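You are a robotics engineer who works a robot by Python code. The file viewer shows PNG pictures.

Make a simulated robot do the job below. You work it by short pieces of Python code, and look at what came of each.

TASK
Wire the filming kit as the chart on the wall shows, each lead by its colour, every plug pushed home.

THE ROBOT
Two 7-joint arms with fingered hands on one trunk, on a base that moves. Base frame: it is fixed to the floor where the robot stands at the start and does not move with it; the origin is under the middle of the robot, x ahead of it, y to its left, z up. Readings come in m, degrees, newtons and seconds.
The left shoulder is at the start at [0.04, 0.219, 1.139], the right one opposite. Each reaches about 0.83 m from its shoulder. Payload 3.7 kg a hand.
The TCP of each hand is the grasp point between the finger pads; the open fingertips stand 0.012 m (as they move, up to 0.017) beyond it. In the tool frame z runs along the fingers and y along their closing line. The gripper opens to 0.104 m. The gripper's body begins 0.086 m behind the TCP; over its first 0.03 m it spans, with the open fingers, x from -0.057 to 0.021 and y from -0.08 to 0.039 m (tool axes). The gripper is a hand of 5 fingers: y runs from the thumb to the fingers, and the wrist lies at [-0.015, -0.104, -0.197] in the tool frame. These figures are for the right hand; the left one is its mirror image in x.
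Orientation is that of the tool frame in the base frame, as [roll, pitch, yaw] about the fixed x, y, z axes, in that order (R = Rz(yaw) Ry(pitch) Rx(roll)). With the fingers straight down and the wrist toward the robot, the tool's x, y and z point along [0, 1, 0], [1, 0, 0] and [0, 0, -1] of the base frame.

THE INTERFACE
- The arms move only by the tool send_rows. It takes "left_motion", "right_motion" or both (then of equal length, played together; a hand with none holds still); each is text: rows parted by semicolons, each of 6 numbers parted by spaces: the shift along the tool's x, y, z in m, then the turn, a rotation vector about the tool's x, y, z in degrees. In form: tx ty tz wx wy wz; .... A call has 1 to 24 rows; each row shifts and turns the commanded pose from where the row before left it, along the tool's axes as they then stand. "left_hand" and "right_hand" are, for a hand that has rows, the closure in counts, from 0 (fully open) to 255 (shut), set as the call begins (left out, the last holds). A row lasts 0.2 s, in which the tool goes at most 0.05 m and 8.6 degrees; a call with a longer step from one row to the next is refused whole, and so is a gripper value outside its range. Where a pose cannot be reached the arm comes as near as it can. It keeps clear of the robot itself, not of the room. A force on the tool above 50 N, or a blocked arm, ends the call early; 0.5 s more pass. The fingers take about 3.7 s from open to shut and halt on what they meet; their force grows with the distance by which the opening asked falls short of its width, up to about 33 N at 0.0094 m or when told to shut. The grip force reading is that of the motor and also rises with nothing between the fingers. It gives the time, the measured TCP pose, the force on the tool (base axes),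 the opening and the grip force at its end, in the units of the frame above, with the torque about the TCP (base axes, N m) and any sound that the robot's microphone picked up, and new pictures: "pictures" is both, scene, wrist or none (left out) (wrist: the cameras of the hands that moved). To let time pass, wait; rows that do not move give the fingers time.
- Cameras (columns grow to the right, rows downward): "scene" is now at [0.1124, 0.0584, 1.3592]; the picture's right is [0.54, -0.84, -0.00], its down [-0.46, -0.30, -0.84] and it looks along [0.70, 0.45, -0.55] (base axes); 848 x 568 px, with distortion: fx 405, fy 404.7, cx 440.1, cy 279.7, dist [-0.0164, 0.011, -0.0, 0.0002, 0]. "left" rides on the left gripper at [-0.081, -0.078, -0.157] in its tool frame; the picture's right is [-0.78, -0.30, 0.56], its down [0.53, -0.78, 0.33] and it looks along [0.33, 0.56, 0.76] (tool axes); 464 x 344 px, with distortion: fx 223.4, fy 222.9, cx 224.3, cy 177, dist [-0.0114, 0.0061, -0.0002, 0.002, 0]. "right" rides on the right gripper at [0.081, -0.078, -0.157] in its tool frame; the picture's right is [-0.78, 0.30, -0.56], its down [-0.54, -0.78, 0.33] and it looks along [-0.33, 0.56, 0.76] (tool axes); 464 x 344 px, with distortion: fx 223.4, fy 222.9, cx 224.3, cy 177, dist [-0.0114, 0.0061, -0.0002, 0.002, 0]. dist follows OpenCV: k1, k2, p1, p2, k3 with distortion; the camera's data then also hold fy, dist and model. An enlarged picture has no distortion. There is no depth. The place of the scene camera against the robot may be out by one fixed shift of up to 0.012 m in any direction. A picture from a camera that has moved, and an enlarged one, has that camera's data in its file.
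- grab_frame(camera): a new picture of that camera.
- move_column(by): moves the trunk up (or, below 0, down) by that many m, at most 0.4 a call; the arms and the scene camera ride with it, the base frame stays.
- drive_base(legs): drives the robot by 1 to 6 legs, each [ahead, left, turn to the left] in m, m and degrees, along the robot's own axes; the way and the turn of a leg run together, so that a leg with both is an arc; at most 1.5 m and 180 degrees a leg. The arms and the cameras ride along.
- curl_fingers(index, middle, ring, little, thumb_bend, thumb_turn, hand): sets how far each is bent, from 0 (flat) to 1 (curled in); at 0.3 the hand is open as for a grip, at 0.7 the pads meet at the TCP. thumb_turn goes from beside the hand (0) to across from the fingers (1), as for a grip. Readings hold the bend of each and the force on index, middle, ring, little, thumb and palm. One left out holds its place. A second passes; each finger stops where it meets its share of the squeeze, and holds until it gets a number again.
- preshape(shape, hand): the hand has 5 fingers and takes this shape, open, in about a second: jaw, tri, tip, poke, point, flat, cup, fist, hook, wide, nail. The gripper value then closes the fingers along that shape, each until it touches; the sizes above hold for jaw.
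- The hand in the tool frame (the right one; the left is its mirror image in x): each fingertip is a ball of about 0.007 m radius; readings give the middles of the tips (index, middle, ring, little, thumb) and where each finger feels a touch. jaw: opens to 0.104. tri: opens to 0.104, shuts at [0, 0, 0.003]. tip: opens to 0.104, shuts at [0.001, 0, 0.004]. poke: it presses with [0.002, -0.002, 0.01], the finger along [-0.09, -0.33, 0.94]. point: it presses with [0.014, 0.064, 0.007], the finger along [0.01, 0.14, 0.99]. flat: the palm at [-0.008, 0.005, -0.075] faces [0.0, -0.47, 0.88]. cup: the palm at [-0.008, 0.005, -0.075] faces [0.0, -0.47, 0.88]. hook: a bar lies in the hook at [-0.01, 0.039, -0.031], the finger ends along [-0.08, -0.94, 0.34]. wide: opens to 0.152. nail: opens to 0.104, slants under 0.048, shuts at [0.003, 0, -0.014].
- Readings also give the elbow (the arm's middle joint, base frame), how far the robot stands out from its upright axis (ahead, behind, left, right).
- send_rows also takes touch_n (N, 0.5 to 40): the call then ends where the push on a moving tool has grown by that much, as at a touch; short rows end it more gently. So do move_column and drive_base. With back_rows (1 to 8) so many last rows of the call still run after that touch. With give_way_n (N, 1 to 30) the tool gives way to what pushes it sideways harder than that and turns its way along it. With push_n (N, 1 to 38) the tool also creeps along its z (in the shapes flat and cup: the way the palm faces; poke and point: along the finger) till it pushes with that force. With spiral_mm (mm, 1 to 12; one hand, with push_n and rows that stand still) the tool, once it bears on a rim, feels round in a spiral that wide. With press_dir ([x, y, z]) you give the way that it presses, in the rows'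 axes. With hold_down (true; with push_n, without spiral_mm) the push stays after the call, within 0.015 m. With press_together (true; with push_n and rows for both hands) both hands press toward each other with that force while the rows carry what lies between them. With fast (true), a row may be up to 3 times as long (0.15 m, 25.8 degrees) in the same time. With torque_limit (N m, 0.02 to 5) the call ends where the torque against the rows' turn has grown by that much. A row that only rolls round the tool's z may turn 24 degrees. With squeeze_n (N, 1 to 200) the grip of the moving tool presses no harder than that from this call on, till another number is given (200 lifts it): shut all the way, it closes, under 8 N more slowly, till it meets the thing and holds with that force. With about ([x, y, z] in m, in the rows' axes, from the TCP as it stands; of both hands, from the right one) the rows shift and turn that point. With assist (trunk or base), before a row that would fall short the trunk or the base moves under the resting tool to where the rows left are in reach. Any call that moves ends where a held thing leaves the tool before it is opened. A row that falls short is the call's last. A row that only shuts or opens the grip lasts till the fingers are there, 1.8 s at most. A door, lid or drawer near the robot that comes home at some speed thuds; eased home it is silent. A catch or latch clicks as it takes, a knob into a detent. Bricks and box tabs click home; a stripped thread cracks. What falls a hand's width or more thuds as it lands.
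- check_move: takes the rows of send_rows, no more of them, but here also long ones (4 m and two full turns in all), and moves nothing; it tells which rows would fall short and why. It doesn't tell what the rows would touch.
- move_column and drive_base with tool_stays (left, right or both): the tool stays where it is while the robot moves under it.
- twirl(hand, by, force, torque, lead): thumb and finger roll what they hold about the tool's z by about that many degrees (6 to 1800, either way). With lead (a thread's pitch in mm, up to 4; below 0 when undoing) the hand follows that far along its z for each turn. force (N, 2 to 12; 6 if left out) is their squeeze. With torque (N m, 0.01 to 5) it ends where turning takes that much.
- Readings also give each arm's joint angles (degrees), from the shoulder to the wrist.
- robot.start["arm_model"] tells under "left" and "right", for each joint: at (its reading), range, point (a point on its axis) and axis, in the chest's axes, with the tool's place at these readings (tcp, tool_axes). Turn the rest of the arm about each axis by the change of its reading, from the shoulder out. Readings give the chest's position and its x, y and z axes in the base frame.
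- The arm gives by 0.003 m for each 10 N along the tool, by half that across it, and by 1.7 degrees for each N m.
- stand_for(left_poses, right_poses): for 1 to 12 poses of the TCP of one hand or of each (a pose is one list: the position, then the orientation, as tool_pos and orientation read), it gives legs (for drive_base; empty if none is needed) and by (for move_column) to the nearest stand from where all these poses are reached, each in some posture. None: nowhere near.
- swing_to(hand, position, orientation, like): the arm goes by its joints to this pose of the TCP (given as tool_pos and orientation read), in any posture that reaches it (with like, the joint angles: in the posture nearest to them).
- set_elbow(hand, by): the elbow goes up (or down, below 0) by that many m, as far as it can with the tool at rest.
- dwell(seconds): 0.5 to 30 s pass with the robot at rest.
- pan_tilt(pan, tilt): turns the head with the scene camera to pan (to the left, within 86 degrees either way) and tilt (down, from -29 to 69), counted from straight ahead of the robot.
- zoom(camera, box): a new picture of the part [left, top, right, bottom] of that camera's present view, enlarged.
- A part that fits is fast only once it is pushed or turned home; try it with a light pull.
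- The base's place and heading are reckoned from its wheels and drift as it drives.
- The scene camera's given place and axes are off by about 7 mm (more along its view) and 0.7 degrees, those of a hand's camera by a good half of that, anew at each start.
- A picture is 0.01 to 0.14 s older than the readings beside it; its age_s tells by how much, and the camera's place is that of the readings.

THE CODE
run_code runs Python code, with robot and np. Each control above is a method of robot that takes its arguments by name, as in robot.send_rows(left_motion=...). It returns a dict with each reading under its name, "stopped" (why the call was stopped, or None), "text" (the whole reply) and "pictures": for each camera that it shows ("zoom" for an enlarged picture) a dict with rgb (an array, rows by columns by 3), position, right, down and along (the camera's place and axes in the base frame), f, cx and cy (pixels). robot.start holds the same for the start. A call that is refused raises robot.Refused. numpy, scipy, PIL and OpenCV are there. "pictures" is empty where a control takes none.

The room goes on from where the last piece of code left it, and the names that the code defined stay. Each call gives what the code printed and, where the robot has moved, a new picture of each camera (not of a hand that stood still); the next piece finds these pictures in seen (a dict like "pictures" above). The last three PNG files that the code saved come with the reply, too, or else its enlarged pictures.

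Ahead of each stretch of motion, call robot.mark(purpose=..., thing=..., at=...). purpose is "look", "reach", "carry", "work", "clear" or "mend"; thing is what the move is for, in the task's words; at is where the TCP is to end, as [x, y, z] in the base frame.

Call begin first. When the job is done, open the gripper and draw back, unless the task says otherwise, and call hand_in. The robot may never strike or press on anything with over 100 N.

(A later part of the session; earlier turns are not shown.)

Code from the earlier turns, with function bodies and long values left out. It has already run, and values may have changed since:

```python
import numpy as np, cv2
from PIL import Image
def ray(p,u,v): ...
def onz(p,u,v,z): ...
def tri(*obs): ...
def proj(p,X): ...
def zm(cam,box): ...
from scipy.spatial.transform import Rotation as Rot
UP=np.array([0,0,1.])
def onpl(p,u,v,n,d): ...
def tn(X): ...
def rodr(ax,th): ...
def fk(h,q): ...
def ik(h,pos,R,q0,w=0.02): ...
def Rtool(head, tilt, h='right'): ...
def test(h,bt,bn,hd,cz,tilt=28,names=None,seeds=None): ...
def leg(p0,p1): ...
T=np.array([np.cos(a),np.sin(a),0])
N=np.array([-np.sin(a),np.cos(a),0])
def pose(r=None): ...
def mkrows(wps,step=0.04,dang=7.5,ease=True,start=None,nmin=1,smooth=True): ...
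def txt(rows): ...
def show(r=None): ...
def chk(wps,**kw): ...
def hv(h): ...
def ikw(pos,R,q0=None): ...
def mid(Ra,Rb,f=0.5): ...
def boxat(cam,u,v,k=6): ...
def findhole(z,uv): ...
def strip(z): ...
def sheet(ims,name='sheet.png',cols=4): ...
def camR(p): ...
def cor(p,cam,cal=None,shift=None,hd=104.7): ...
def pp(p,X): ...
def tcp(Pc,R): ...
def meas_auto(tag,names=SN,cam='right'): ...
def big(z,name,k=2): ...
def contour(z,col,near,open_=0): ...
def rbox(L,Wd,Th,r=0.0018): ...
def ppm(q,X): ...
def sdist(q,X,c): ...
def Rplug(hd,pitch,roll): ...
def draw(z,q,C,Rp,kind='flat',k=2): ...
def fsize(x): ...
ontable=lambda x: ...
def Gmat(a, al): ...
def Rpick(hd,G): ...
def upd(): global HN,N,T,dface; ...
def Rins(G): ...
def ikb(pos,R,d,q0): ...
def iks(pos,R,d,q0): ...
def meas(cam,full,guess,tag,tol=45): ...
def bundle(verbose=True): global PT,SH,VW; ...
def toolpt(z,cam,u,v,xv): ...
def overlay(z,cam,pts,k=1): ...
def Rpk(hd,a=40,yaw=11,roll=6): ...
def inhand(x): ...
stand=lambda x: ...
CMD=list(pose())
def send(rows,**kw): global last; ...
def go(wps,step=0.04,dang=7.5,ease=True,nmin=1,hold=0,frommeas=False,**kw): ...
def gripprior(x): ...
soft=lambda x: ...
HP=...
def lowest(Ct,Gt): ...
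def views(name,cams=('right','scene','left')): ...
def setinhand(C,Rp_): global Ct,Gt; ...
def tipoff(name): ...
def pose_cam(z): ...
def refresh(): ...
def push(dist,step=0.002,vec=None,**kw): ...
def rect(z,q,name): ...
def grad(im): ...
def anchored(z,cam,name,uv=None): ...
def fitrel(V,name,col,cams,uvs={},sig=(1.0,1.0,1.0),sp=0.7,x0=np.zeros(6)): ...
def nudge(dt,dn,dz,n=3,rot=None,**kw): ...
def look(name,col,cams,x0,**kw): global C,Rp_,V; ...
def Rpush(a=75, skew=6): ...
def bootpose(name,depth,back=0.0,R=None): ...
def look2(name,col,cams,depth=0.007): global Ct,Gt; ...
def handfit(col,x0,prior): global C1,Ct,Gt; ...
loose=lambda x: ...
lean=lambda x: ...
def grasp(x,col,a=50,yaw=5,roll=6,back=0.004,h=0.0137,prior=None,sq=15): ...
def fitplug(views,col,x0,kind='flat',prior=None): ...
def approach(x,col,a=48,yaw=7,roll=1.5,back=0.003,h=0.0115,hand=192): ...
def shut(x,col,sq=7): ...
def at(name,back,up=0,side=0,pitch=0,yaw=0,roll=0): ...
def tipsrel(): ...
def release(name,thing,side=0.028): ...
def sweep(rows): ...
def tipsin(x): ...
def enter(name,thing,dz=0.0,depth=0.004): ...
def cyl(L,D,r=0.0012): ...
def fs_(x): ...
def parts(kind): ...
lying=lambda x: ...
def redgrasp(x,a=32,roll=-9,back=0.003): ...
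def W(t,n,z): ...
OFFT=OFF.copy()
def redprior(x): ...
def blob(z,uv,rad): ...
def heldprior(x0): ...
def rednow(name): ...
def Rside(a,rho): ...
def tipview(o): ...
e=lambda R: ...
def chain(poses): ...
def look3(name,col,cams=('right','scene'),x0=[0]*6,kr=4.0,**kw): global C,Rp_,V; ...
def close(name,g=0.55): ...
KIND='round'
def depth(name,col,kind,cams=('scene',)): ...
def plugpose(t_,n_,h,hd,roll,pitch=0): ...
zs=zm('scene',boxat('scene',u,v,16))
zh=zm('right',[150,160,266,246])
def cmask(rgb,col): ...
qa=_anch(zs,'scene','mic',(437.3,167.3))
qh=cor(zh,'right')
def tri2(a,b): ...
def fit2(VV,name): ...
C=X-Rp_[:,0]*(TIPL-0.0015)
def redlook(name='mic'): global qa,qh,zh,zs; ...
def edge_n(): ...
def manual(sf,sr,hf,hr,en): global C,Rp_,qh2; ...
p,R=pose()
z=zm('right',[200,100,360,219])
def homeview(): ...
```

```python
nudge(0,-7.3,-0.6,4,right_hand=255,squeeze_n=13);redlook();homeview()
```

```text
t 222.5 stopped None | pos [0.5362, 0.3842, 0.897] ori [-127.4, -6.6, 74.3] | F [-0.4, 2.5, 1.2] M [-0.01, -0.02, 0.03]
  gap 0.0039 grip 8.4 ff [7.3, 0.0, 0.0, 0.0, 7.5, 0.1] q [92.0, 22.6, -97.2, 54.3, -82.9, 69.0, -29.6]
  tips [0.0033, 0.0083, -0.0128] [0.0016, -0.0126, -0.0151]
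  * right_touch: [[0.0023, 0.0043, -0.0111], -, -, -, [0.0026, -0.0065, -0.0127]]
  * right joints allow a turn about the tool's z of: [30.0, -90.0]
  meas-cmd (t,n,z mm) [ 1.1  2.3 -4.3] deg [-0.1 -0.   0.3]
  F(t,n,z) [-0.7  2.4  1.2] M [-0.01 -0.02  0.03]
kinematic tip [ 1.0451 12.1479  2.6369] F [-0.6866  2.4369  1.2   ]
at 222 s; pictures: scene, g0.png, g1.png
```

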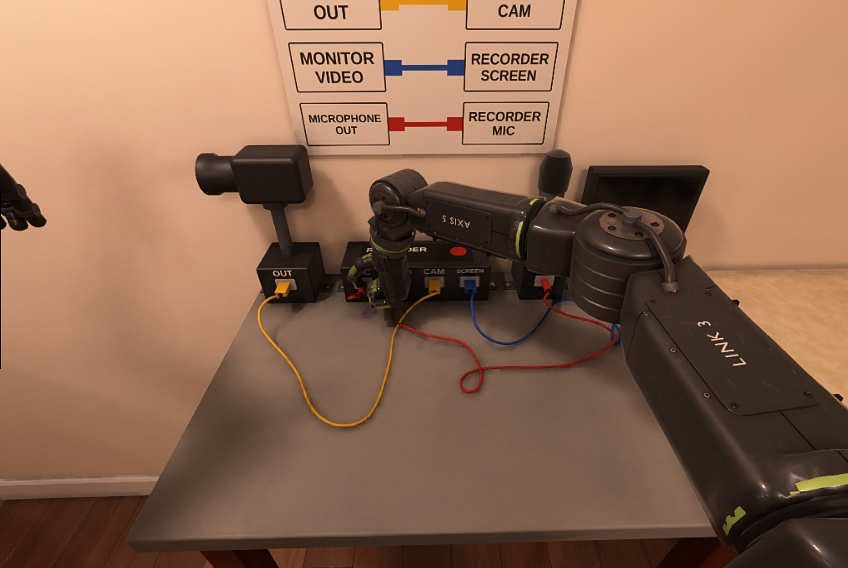

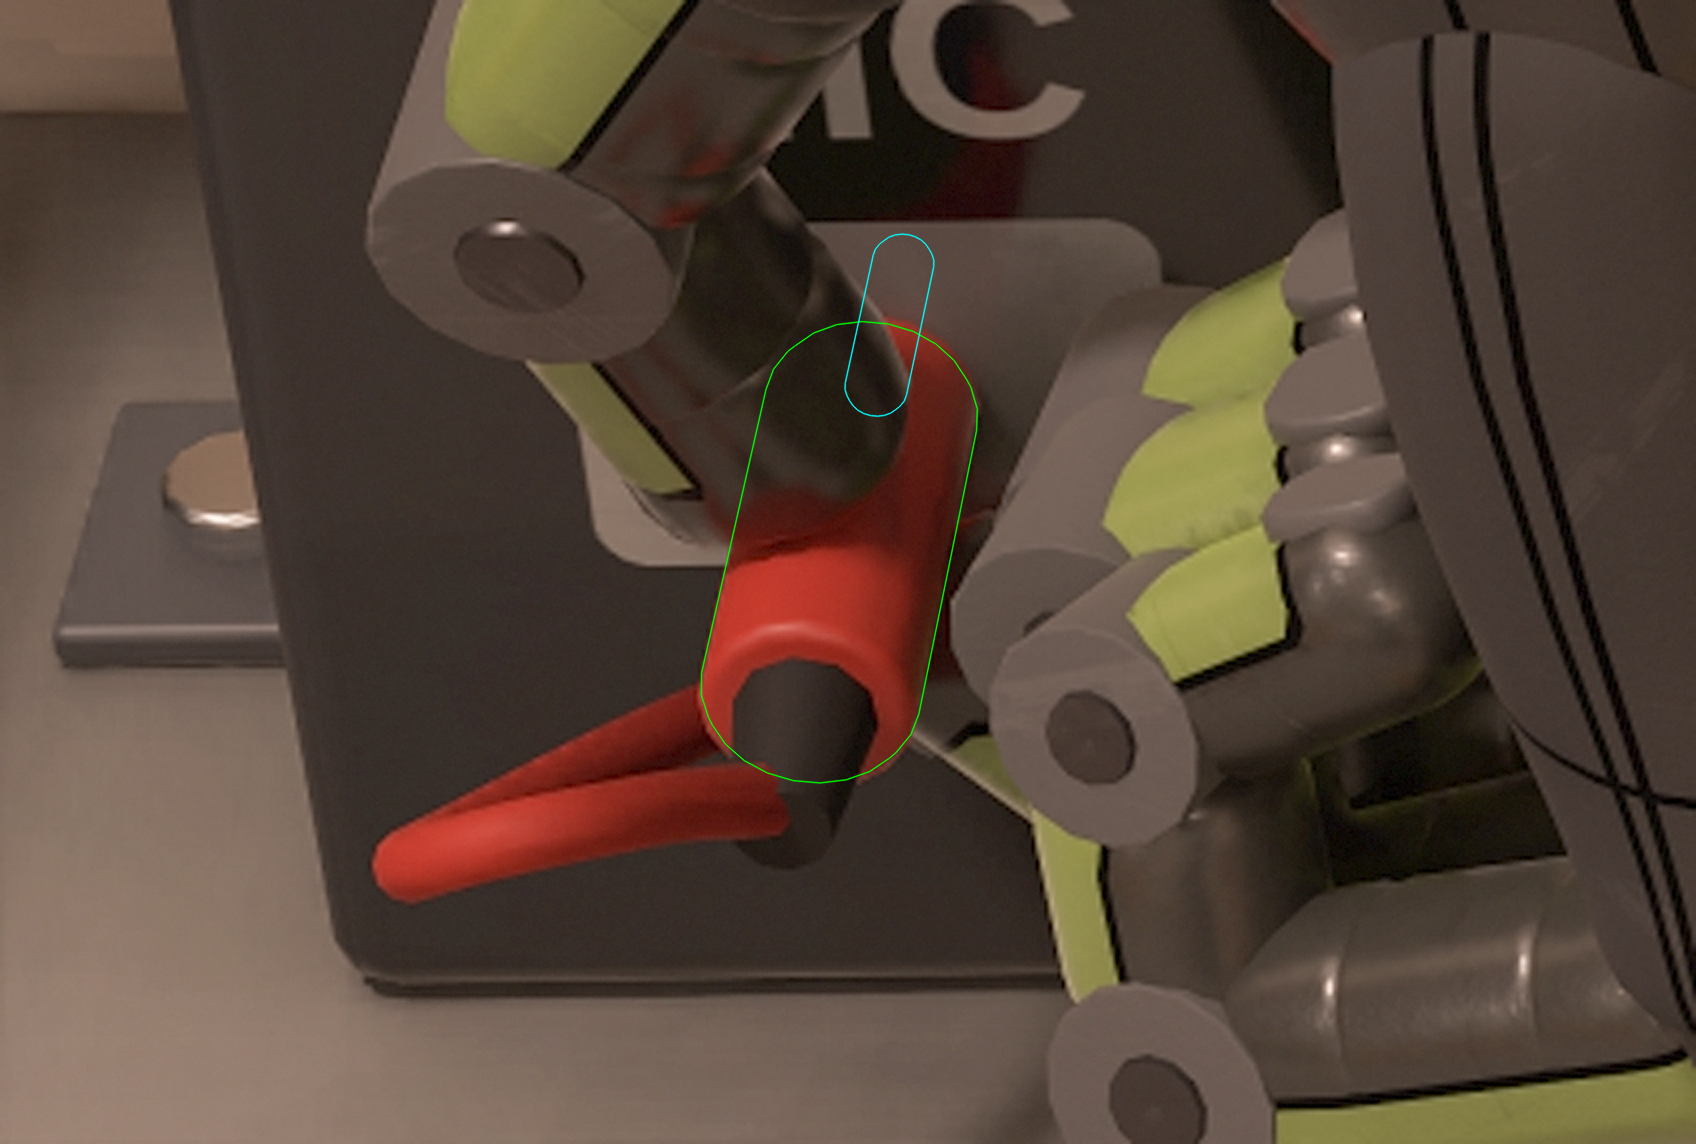

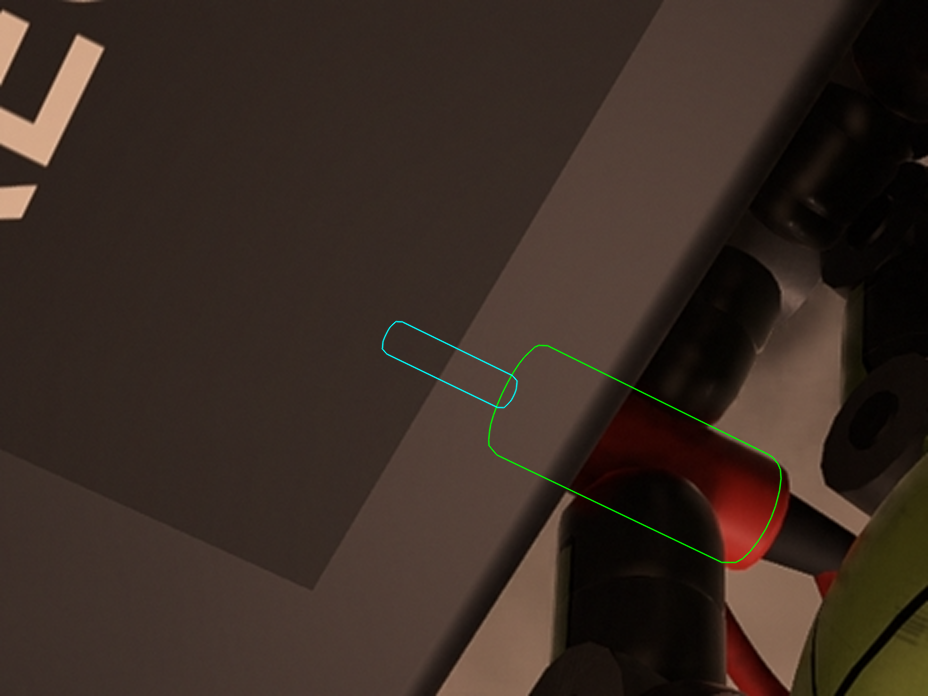

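```python
p,R=CMD
p1=p+0.024*T+0.022*UP-0.003*N;p2=p+0.03*T+0.045*UP-0.015*N
robot.mark(purpose='clear',thing='red plug at RECORDER MIC',at=[float(v) for v in p2])
send([np.r_[R.T@(0.0012*N),0,0,0]],right_hand=200)
go([(p+0.004*T+0.003*UP+0.001*N,R),(p1,R),(p2,R)],step=0.009,touch_n=5)
refresh();big(zm('scene',[320,230,500,350]),'a.png',1)
```

```text
t 223.3 stopped None | pos [0.5349, 0.3828, 0.896] ori [-127.4, -6.4, 74.4] | F [-0.1, 0.0, 0.1] M [0.01, 0.02, -0.02]
  gap 0.0216 grip 0.0 ff [0.0, 0.0, 0.1, 0.1, 0.1, 0.0] q [91.9, 22.4, -97.2, 53.9, -82.8, 69.0, -29.9]
  tips [0.0023, 0.0166, -0.0127] [0.0027, -0.0202, -0.0145]
  * right joints allow a turn about the tool's z of: [30.0, -90.0]
  meas-cmd (t,n,z mm) [-0.1 -0.5 -5.3] deg [-0.3  0.   0.4]
t 226.0 stopped None | pos [0.5638, 0.3631, 0.9407] ori [-127.4, -6.5, 74.5] | F [-0.4, 0.8, -0.3] M [0.0, 0.01, -0.02]
  gap 0.0223 grip 0.0 ff [0.1, 0.0, 0.1, 0.1, 0.0, 0.1] q [96.9, 30.0, -96.5, 65.2, -82.6, 72.8, -26.0]
  tips [0.0018, 0.0182, -0.0128] [0.0013, -0.019, -0.0145]
  * right joints allow a turn about the tool's z of: [50.0, -230.0]
  meas-cmd (t,n,z mm) [ 0.9 -0.5 -5.6] deg [-0.2  0.   0.5]
at 226 s; pictures: scene, right, a.png
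```

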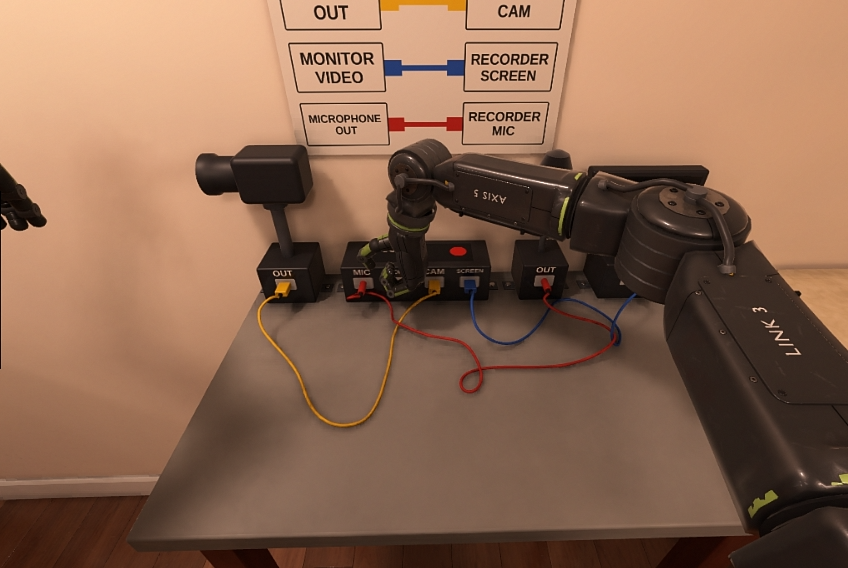

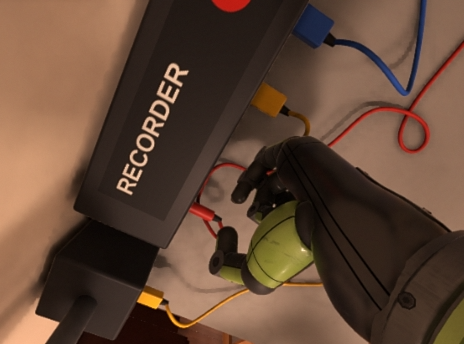

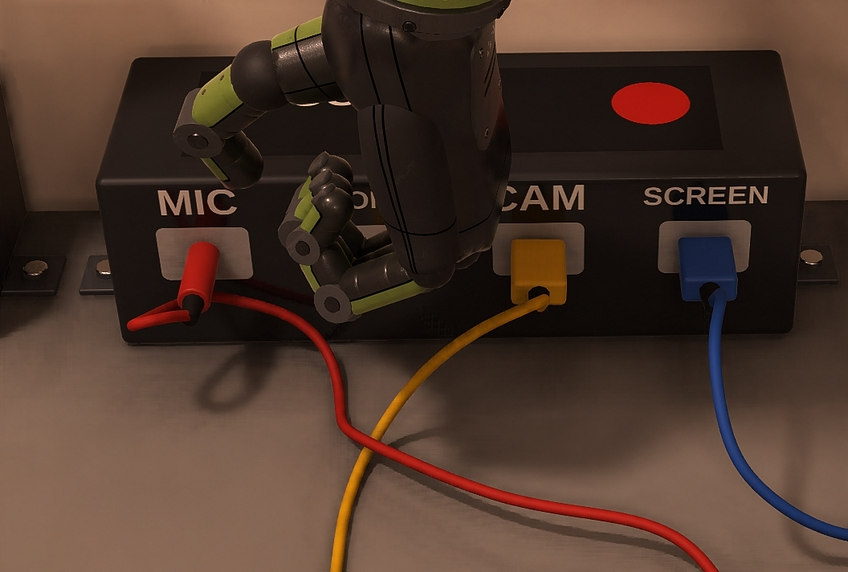

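```python
p,R=CMD
pend=W(0.74,0.17,1.02);Rend=Rside(25,60)
robot.mark(purpose='clear',thing='filming kit',at=[float(v) for v in pend])
go([(p-0.04*N+0.02*UP+0.012*T,R)],step=0.02)
refresh();p,R=pose();print(tn(p+R@np.array([0.081,-0.078,-0.157])))
full=robot.grab_frame(camera='right')['pictures']['right'];ims=[]
for name in ('camout','mic','cam','screen'):
    u,v=proj(cor(full,'right'),PT[name]-0.01*N)[0];z=zm('right',boxat('right',u,v,7));ims.append((255*(z['rgb']/255.)**0.55).astype(np.uint8))
big(np.vstack([np.hstack(ims[:2]),np.hstack(ims[2:])]),'a.png',1.6)
```

```text
t 227.2 stopped None | pos [0.5705, 0.3234, 0.9611] ori [-127.4, -6.6, 74.4] | F [-0.1, -0.1, 1.1] M [-0.01, -0.02, 0.02]
  gap 0.0223 grip 0.0 ff [0.0, 0.1, 0.1, 0.0, 0.0, 0.1] q [101.0, 36.0, -97.9, 78.9, -82.6, 73.4, -18.0]
  tips [0.0018, 0.0182, -0.0128] [0.0013, -0.019, -0.0145]
  * right joints allow a turn about the tool's z of: [360.0, -260.0]
  meas-cmd (t,n,z mm) [ 0.2  0.8 -5.2] deg [-0.1 -0.   0.4]
[0.6163 0.4361 1.1284]
at 227 s; pictures: scene, right, a.png
```

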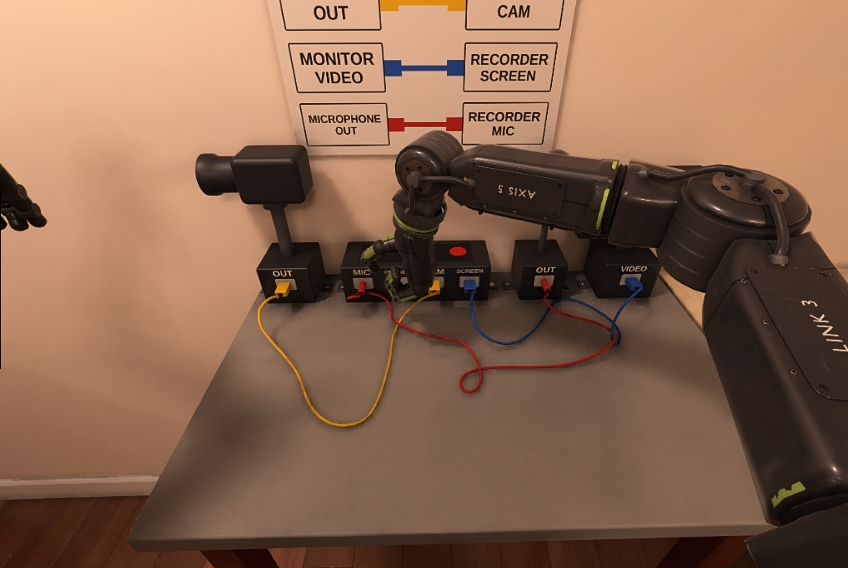

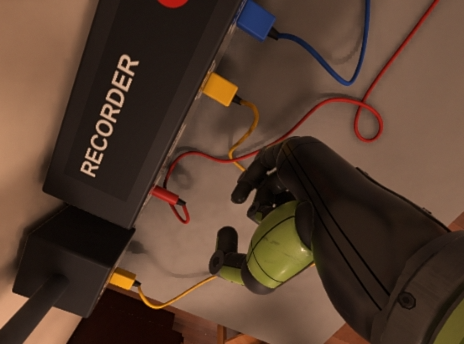

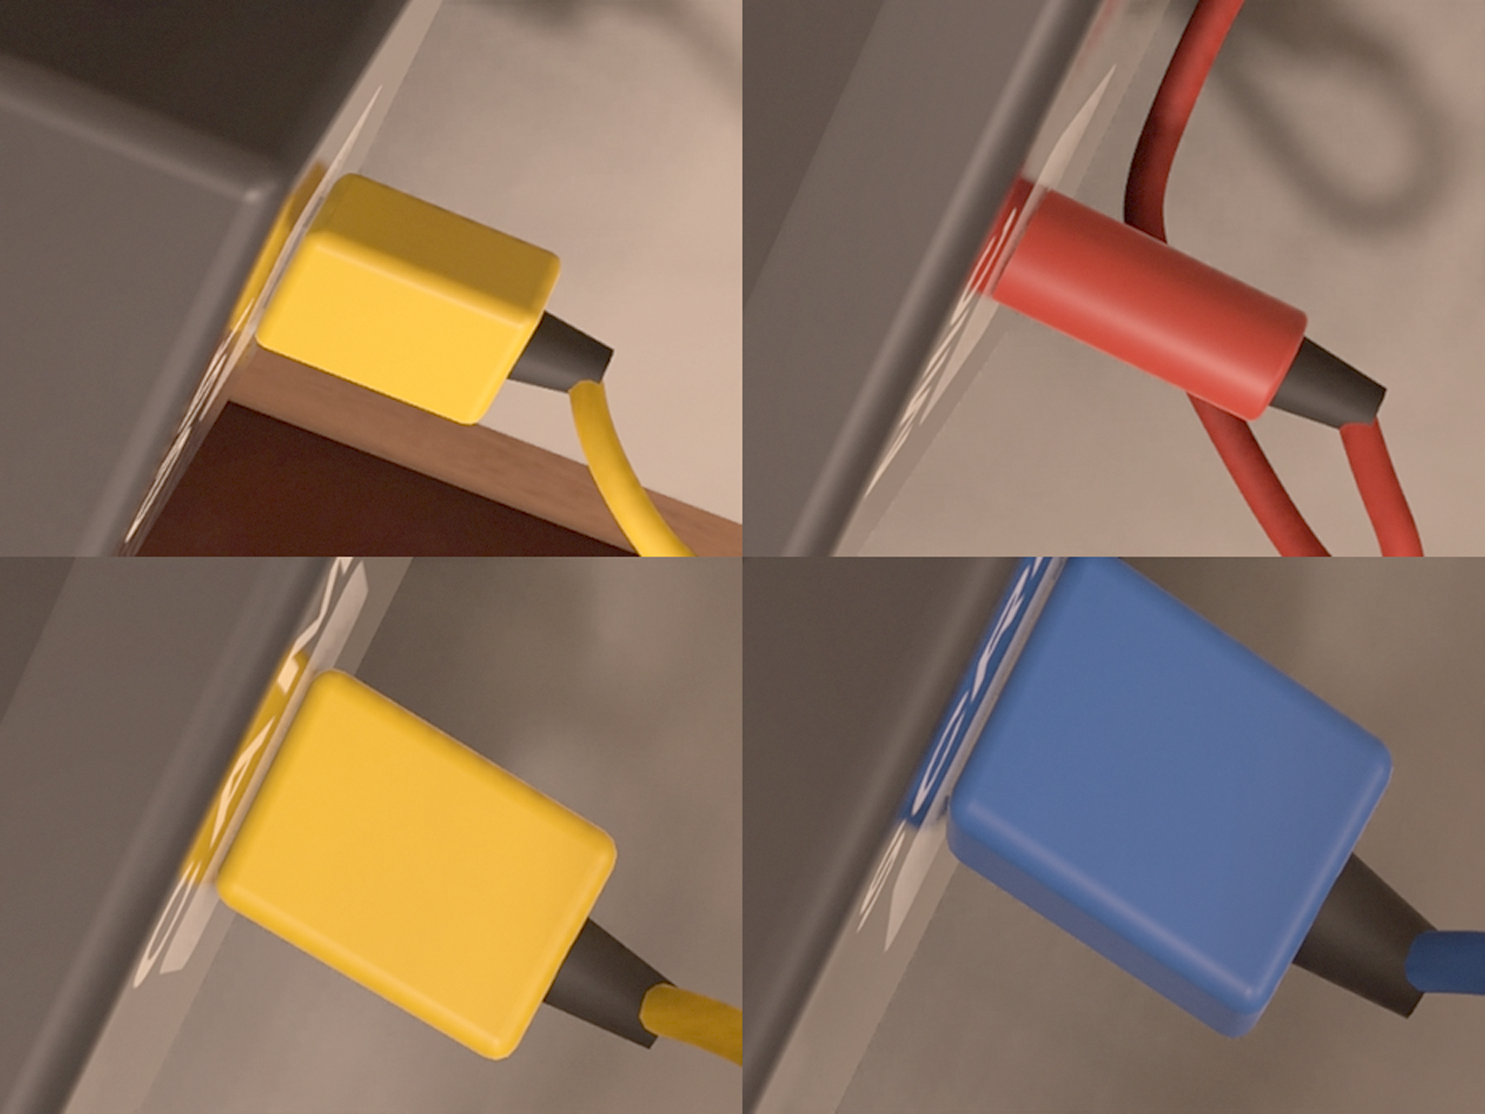

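```python
ims=[]
for cam in ('right','left'):
    fl=robot.grab_frame(camera=cam)['pictures'][cam];u,v=proj(cor(fl,cam),PT['camout']-0.005*N)[0];z=zm(cam,boxat(cam,u,v,12));ims.append((255*(z['rgb']/255.)**0.6).astype(np.uint8))
    if cam=='right': zc=z;print(z['f'],np.linalg.norm(PT['camout']-z['position']),pp(cor(z,cam),PT['camout'])-pp(cor(z,cam),PT['camout']-0.001*N))
big(np.hstack(ims),'a.png',2)
Image.fromarray(depth('camout','y','flat',('scene','left'))).save('d.png')
```

```text
2615.6 0.3406117489832786 [-8.8737 -3.4694]
scene plate offset mm -0.75 0.5
left plate offset mm -0.375 -0.25
camout depth mm, yaw, pitch, roll [ 9.06 -2.18  0.92 -0.91]
at 227 s; pictures: a.png, d.png
```

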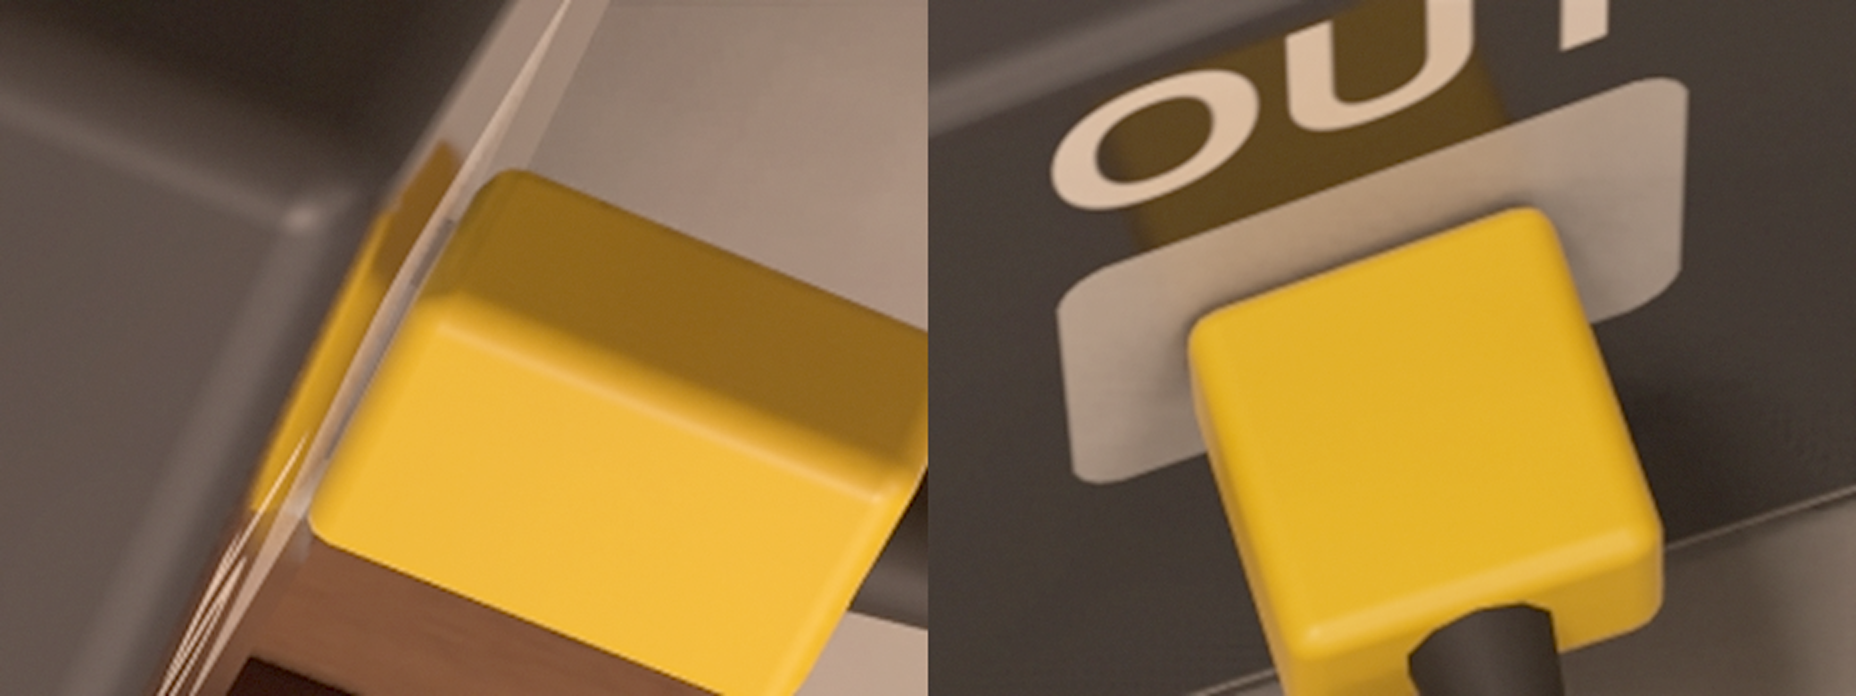

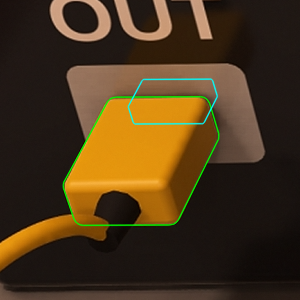

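```python
KIND='flat';TIPL=0.023;OFF=OFFT
RF=Rot.from_euler('xyz',[-99.5,10.5,33.5],degrees=True).as_matrix()
p,R=CMD
pc=tcp(PT['camout']-0.019*N-0.001*T,RF)
wp=[(pc+0.065*T-0.045*N+0.048*UP,mid(R,RF,.8)),(pc+0.03*T-0.008*N+0.010*UP,RF)]
rows=mkrows(wp,0.014,5,start=(p,R));print(len(rows));sweep(rows)
print(chain(wp+[(pc,RF),(pc+0.012*N,RF)]));print(ikw(pc+0.01*N,RF))
print([(tn(pc+RF@h)).round(3).tolist() for h in HP],tn(pc+RF@np.array([0.081,-0.078,-0.157])))
```

```text
14
cam nearest the devices [0.62  0.434 1.141]
wrist nearest the devices [0.613 0.331 1.162]
tcp nearest the devices [0.391 0.427 0.915]
knuckle height [0.09  0.087 0.084 0.081 0.077 0.073 0.069 0.066 0.062 0.053 0.044 0.035
 0.026 0.021]
every row is in reach
right fingertips at the last pose, as now bent (base frame): [[0.419, 0.388, 0.884], [0.431, 0.361, 0.913], [0.422, 0.346, 0.92], [0.417, 0.336, 0.925], [0.422, 0.396, 0.92]]
(array([  83.,   13.,  -91.,   59., -112.,   42.,   40.]), np.float64(0.0), np.float64(35.9))
[[0.387, 0.403, 0.871], [0.406, 0.362, 0.88], [0.385, 0.357, 0.883], [0.375, 0.336, 0.893], [0.354, 0.39, 0.883], [0.434, 0.373, 0.878]] [0.5278 0.3903 0.9917]
at 227 s; pictures: scene
```

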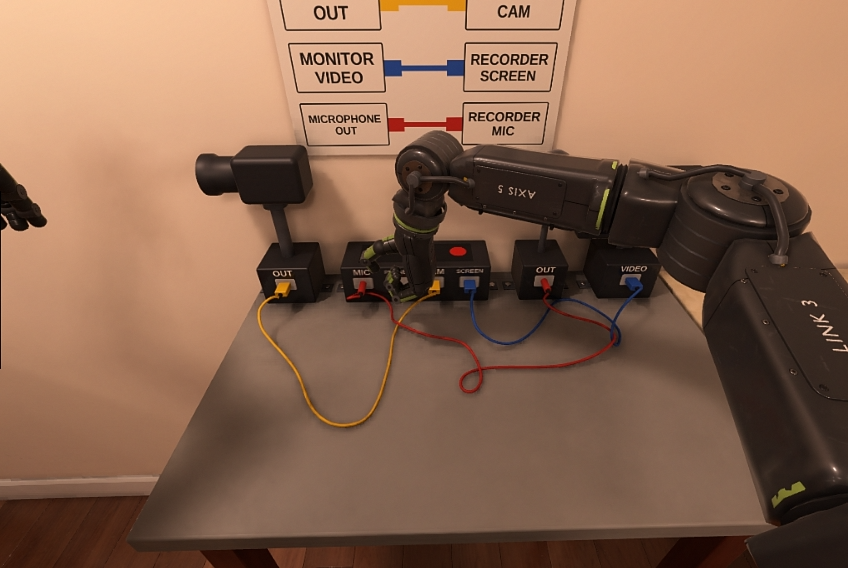

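```python
robot.mark(purpose='reach',thing='yellow plug at CAMERA OUT',at=[float(v) for v in pc])
last=robot.preshape(shape='tip',hand='right');show();refresh();CMD[:]=pose()
rows=mkrows(wp,0.014,5,start=tuple(CMD))
send(rows,right_hand=180);refresh()
close('camout');look2('camout','y',['right','scene'],0.009)
```

```text
t 228.1 stopped None | pos [0.5703, 0.3234, 0.9609] ori [-127.5, -6.5, 74.4] | F [0.1, 0.6, 0.0] M [0.03, 0.02, 0.02]
  gap 0.0915 grip 0.0 ff [0.1, 0.1, 0.0, 0.1, 0.1, 0.1] q [100.9, 35.9, -97.9, 78.8, -82.5, 73.5, -18.2]
  tips [0.0001, 0.0567, 0.0026] [0.0015, -0.0592, 0.002]
t 231.4 stopped None | pos [0.4361, 0.3796, 0.9146] ori [-99.3, 10.1, 33.3] | F [0.7, 0.2, 0.0] M [0.03, -0.01, 0.02]
  gap 0.0305 grip 0.0 ff [0.0, 0.0, 0.0, 0.0, 0.0, 0.0] q [88.6, 20.5, -98.8, 72.9, -113.4, 41.2, 50.7]
  tips [0.0, 0.0213, 0.0036] [0.0, -0.0227, 0.0031]
  * right joints allow a turn about the tool's z of: [180.0, -120.0]
  meas-cmd (t,n,z mm) [-1.8  0.1 -0.7] deg [ 0.4 -0.2 -0.2]
right plate offset mm -0.375 -1.25
scene plate offset mm -0.75 0.5
shift from dead reckoning [-0.4 -0.3  0.   1.8 -1.7 -1.6] | tip-socket (t,n,z mm) [0.2 8.6 0.8] centre [ -0.4 -14.3   0. ] | yaw,pitch,roll [-1.6  1.8 -1.7]
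[[-0.0178, -0.0281, -0.0115], [-0.0063, -0.0307, 0.0309]]
at 231 s; pictures: scene, right, close.png, f_right.png, f_scene.png
```

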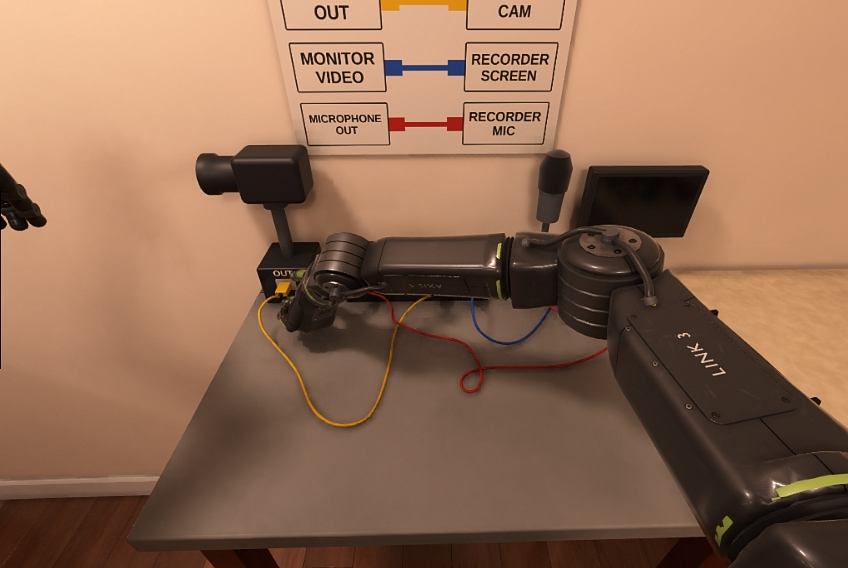

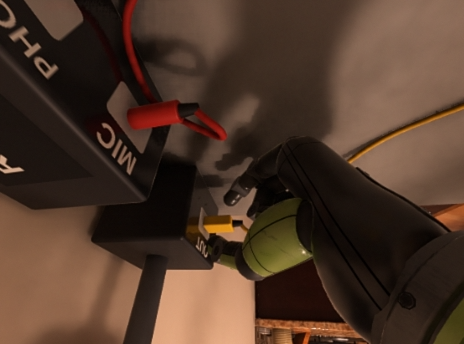

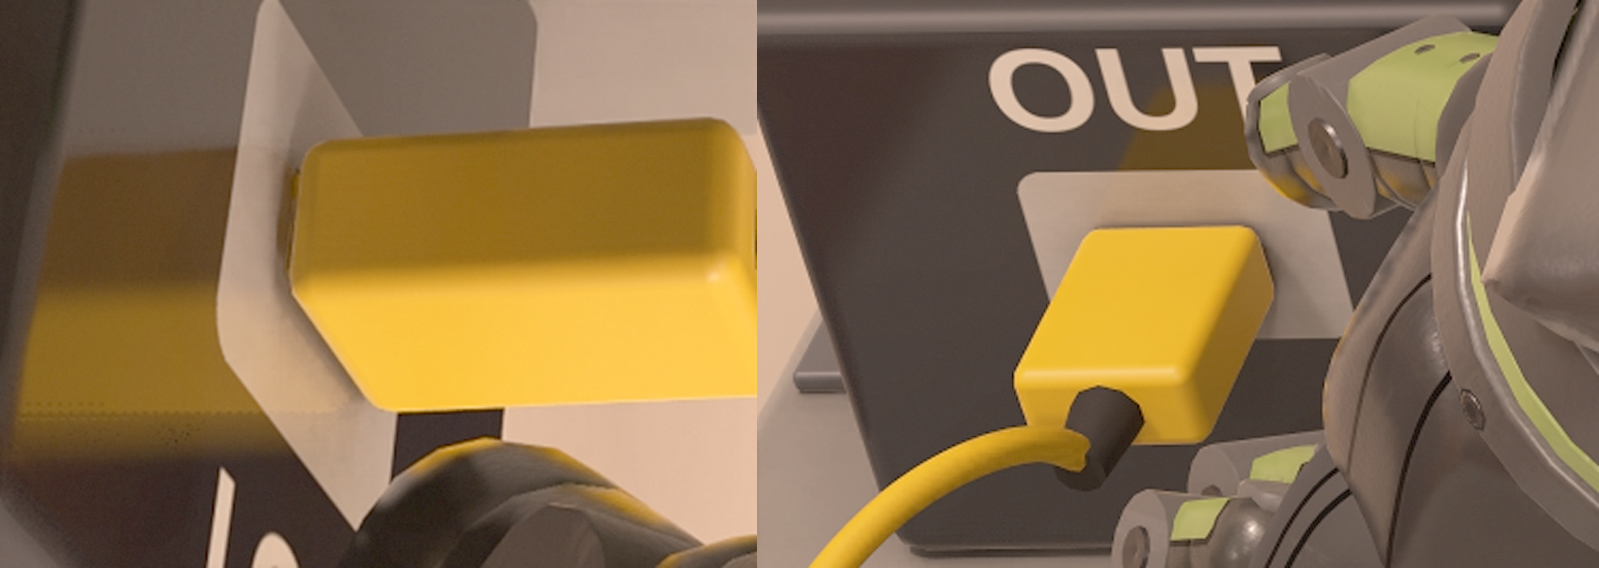

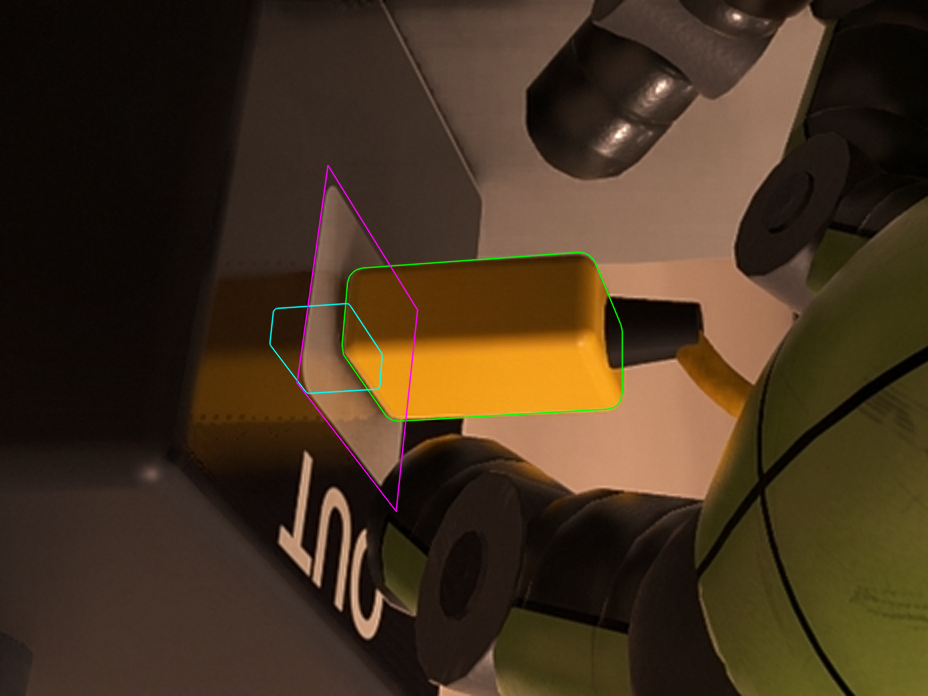

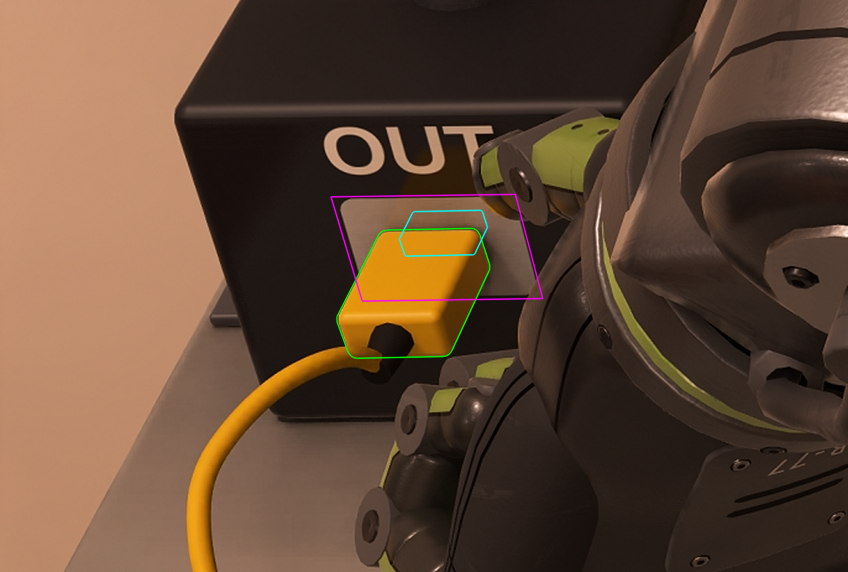

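```python
pc=tcp(C-0.004*N+0.0015*T-0.0003*UP,RF)
RG=rodr(T,np.radians(4))@RF
go([(pc+0.016*T+0.002*UP-0.002*N,mid(RF,RG,.6)),(pc,RG)],step=0.009,frommeas=True,right_hand=196)
send([np.zeros(6)],right_hand=255,squeeze_n=9)
refresh();look2('camout','y',['right','left'],0.009);close('camout')
```

```text
t 232.7 stopped None | pos [0.4102, 0.391, 0.9056] ori [-96.3, 7.6, 34.1] | F [-0.1, 0.6, -0.1] M [-0.01, 0.01, -0.01]
  gap 0.0251 grip 0.1 ff [0.0, 0.0, 0.0, 0.0, 0.0, 0.1] q [86.6, 14.9, -99.4, 65.7, -117.9, 38.3, 51.1]
  tips [0.0001, 0.0183, 0.0038] [0.0001, -0.0199, 0.0036]
  * right joints allow a turn about the tool's z of: [180.0, -110.0]
  meas-cmd (t,n,z mm) [-1.4 -0.7 -0.2] deg [ 0.5 -0.3 -0.1]
t 234.2 stopped None | pos [0.4104, 0.3915, 0.9057] ori [-96.3, 7.6, 34.1] | F [-0.7, 0.7, 0.3] M [0.0, -0.02, 0.0]
  gap 0.0069 grip 9.3 ff [9.3, 0.1, 0.0, 0.1, 8.7, 0.0] q [86.6, 14.9, -99.4, 65.7, -117.8, 38.3, 51.0]
  tips [0.001, 0.0095, 0.0038] [-0.0004, -0.0117, 0.0028]
  * left_mean force: [0.06, -0.13, 0.13]
  * right_mean force: [0.07, 0.02, 0.22]
  * right_touch: [[0.0001, 0.0057, 0.0044], -, -, -, [0.0011, -0.0057, 0.0028]]
  * right joints allow a turn about the tool's z of: [180.0, -110.0]
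  meas-cmd (t,n,z mm) [-1.2 -0.2 -0.1] deg [ 0.5 -0.3 -0.1]
right plate offset mm 0.0 -0.75
left plate offset mm 2.0 0.875
shift from dead reckoning [-0.1 -0.4  0.3  1.3 -1.3 -0.4] | tip-socket (t,n,z mm) [0.1 8.6 0.8] centre [ -0.1 -14.4   0.3] | yaw,pitch,roll [-0.4  1.3 -1.3]
[[-0.0045, -0.0001, -0.0096], [-0.0021, -0.0008, 0.0116]]
at 234 s; pictures: scene, right, f_right.png, f_left.png, close.png
```

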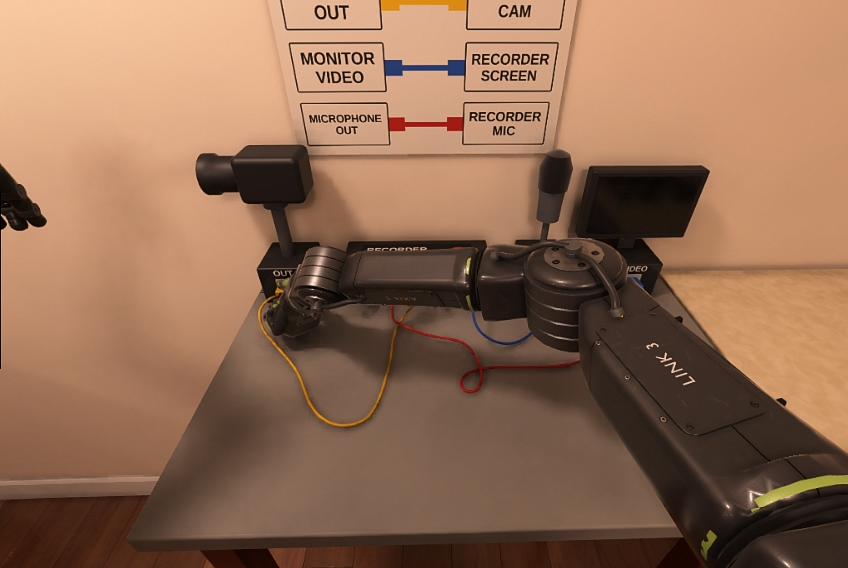

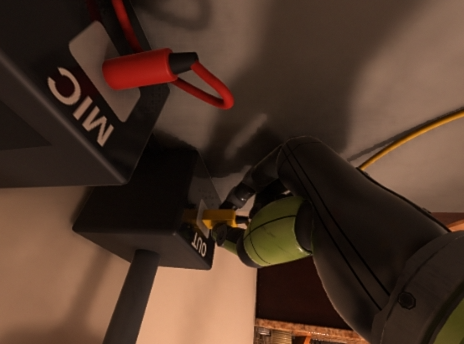

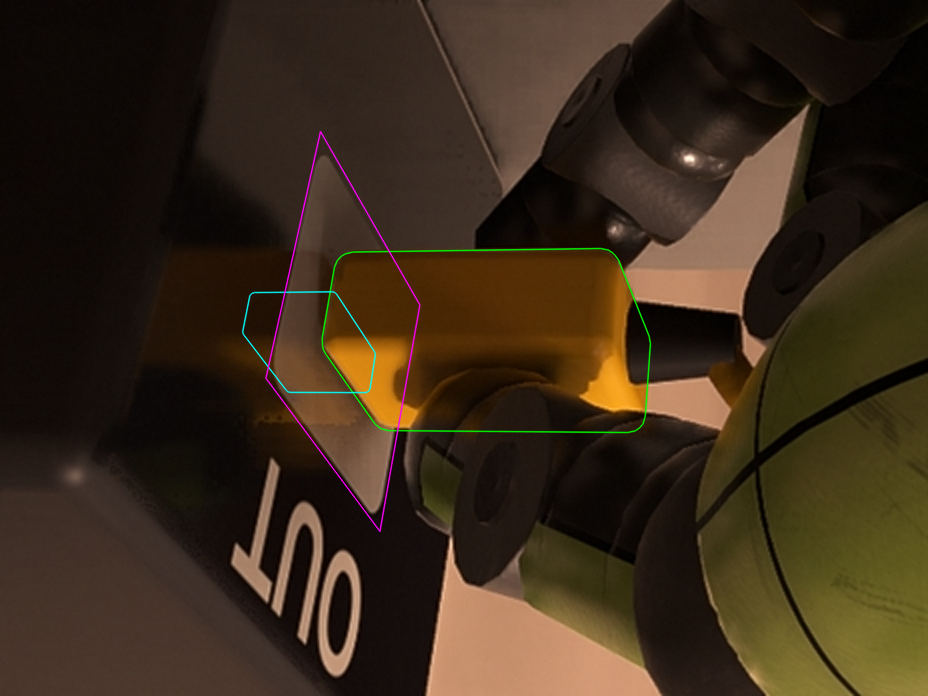

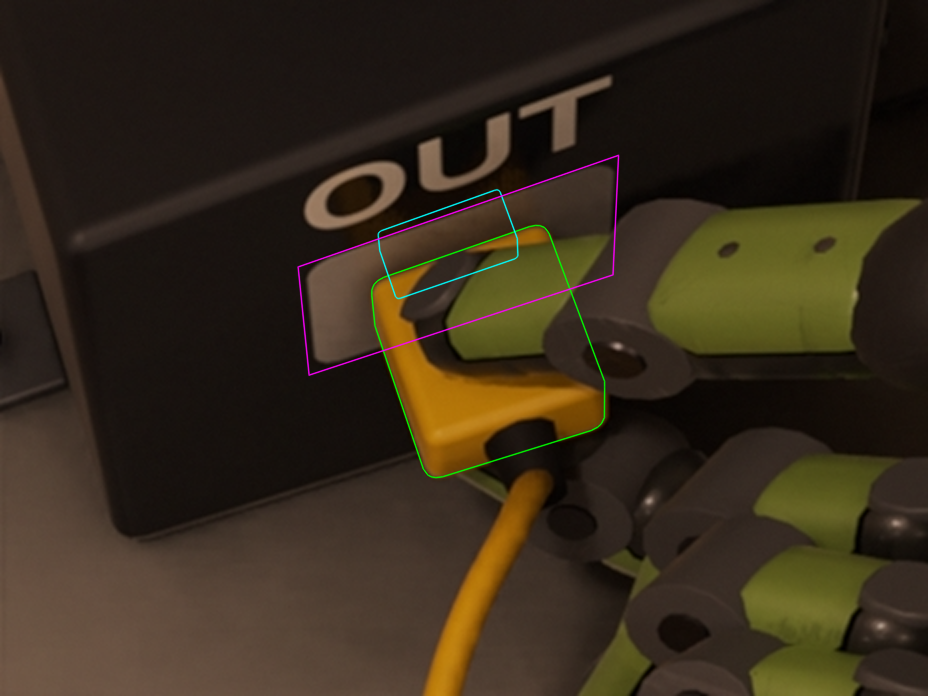

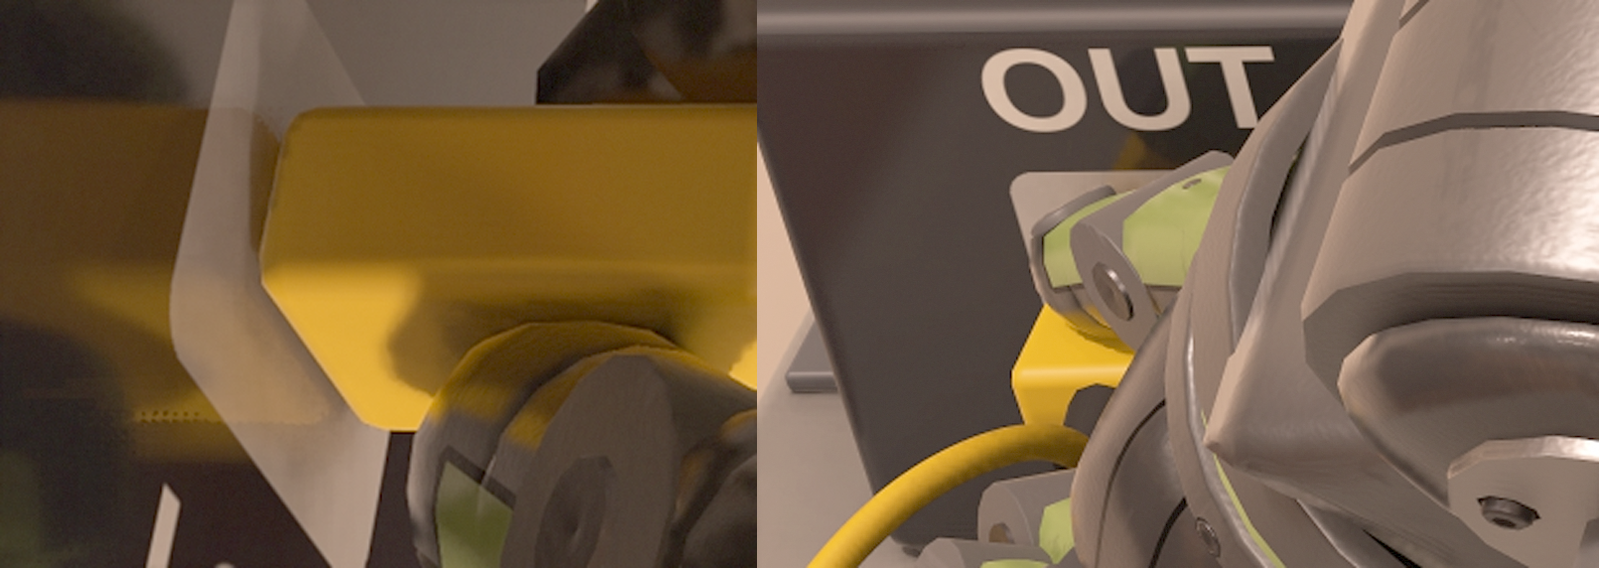

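```python
robot.mark(purpose='work',thing='yellow plug into CAMERA OUT',at=[float(v) for v in pose()[0]+0.001*N])
nudge(0.3,7.5,1.3,5,rot=(-3,0,-1.5),right_hand=255,squeeze_n=19)
refresh();look2('camout','y',['right','left'],0.009);close('camout')
```

```text
t 235.6 stopped None | pos [0.4098, 0.3931, 0.9063] ori [-98.9, 9.6, 32.6] | F [-0.2, -9.7, 1.0] M [-0.04, 0.03, -0.03]
  gap 0.0039 grip 19.5 ff [19.6, 0.0, 0.0, 0.1, 18.9, 0.0] q [86.8, 13.6, -98.2, 62.6, -112.1, 40.0, 47.4]
  tips [0.0017, 0.0107, 0.004] [-0.0017, -0.0089, 0.0023]
  * right_touch: [[0.0007, 0.0057, 0.0036], -, -, -, [0.0, -0.0044, 0.0032]]
  * right joints allow a turn about the tool's z of: [180.0, -120.0]
  meas-cmd (t,n,z mm) [-2.4 -6.2 -0.6] deg [ 0.2 -0.4  0.3]
  F(t,n,z) [ 0.9 -9.7  1. ] M [-0.04  0.03 -0.03]
right plate offset mm -1.75 -1.6250000000000002
left plate offset mm 0.125 0.5
shift from dead reckoning [-1.  -0.3  0.4  0.9 -1.5 -2.9] | tip-socket (t,n,z mm) [0.1 8.7 0.8] centre [ -1.  -14.3   0.4] | yaw,pitch,roll [-2.8  0.9 -1.5]
[[-0.0045, -0.001, -0.01], [-0.0032, -0.0005, 0.01]]
at 236 s; pictures: scene, right, f_right.png, f_left.png, close.png
```

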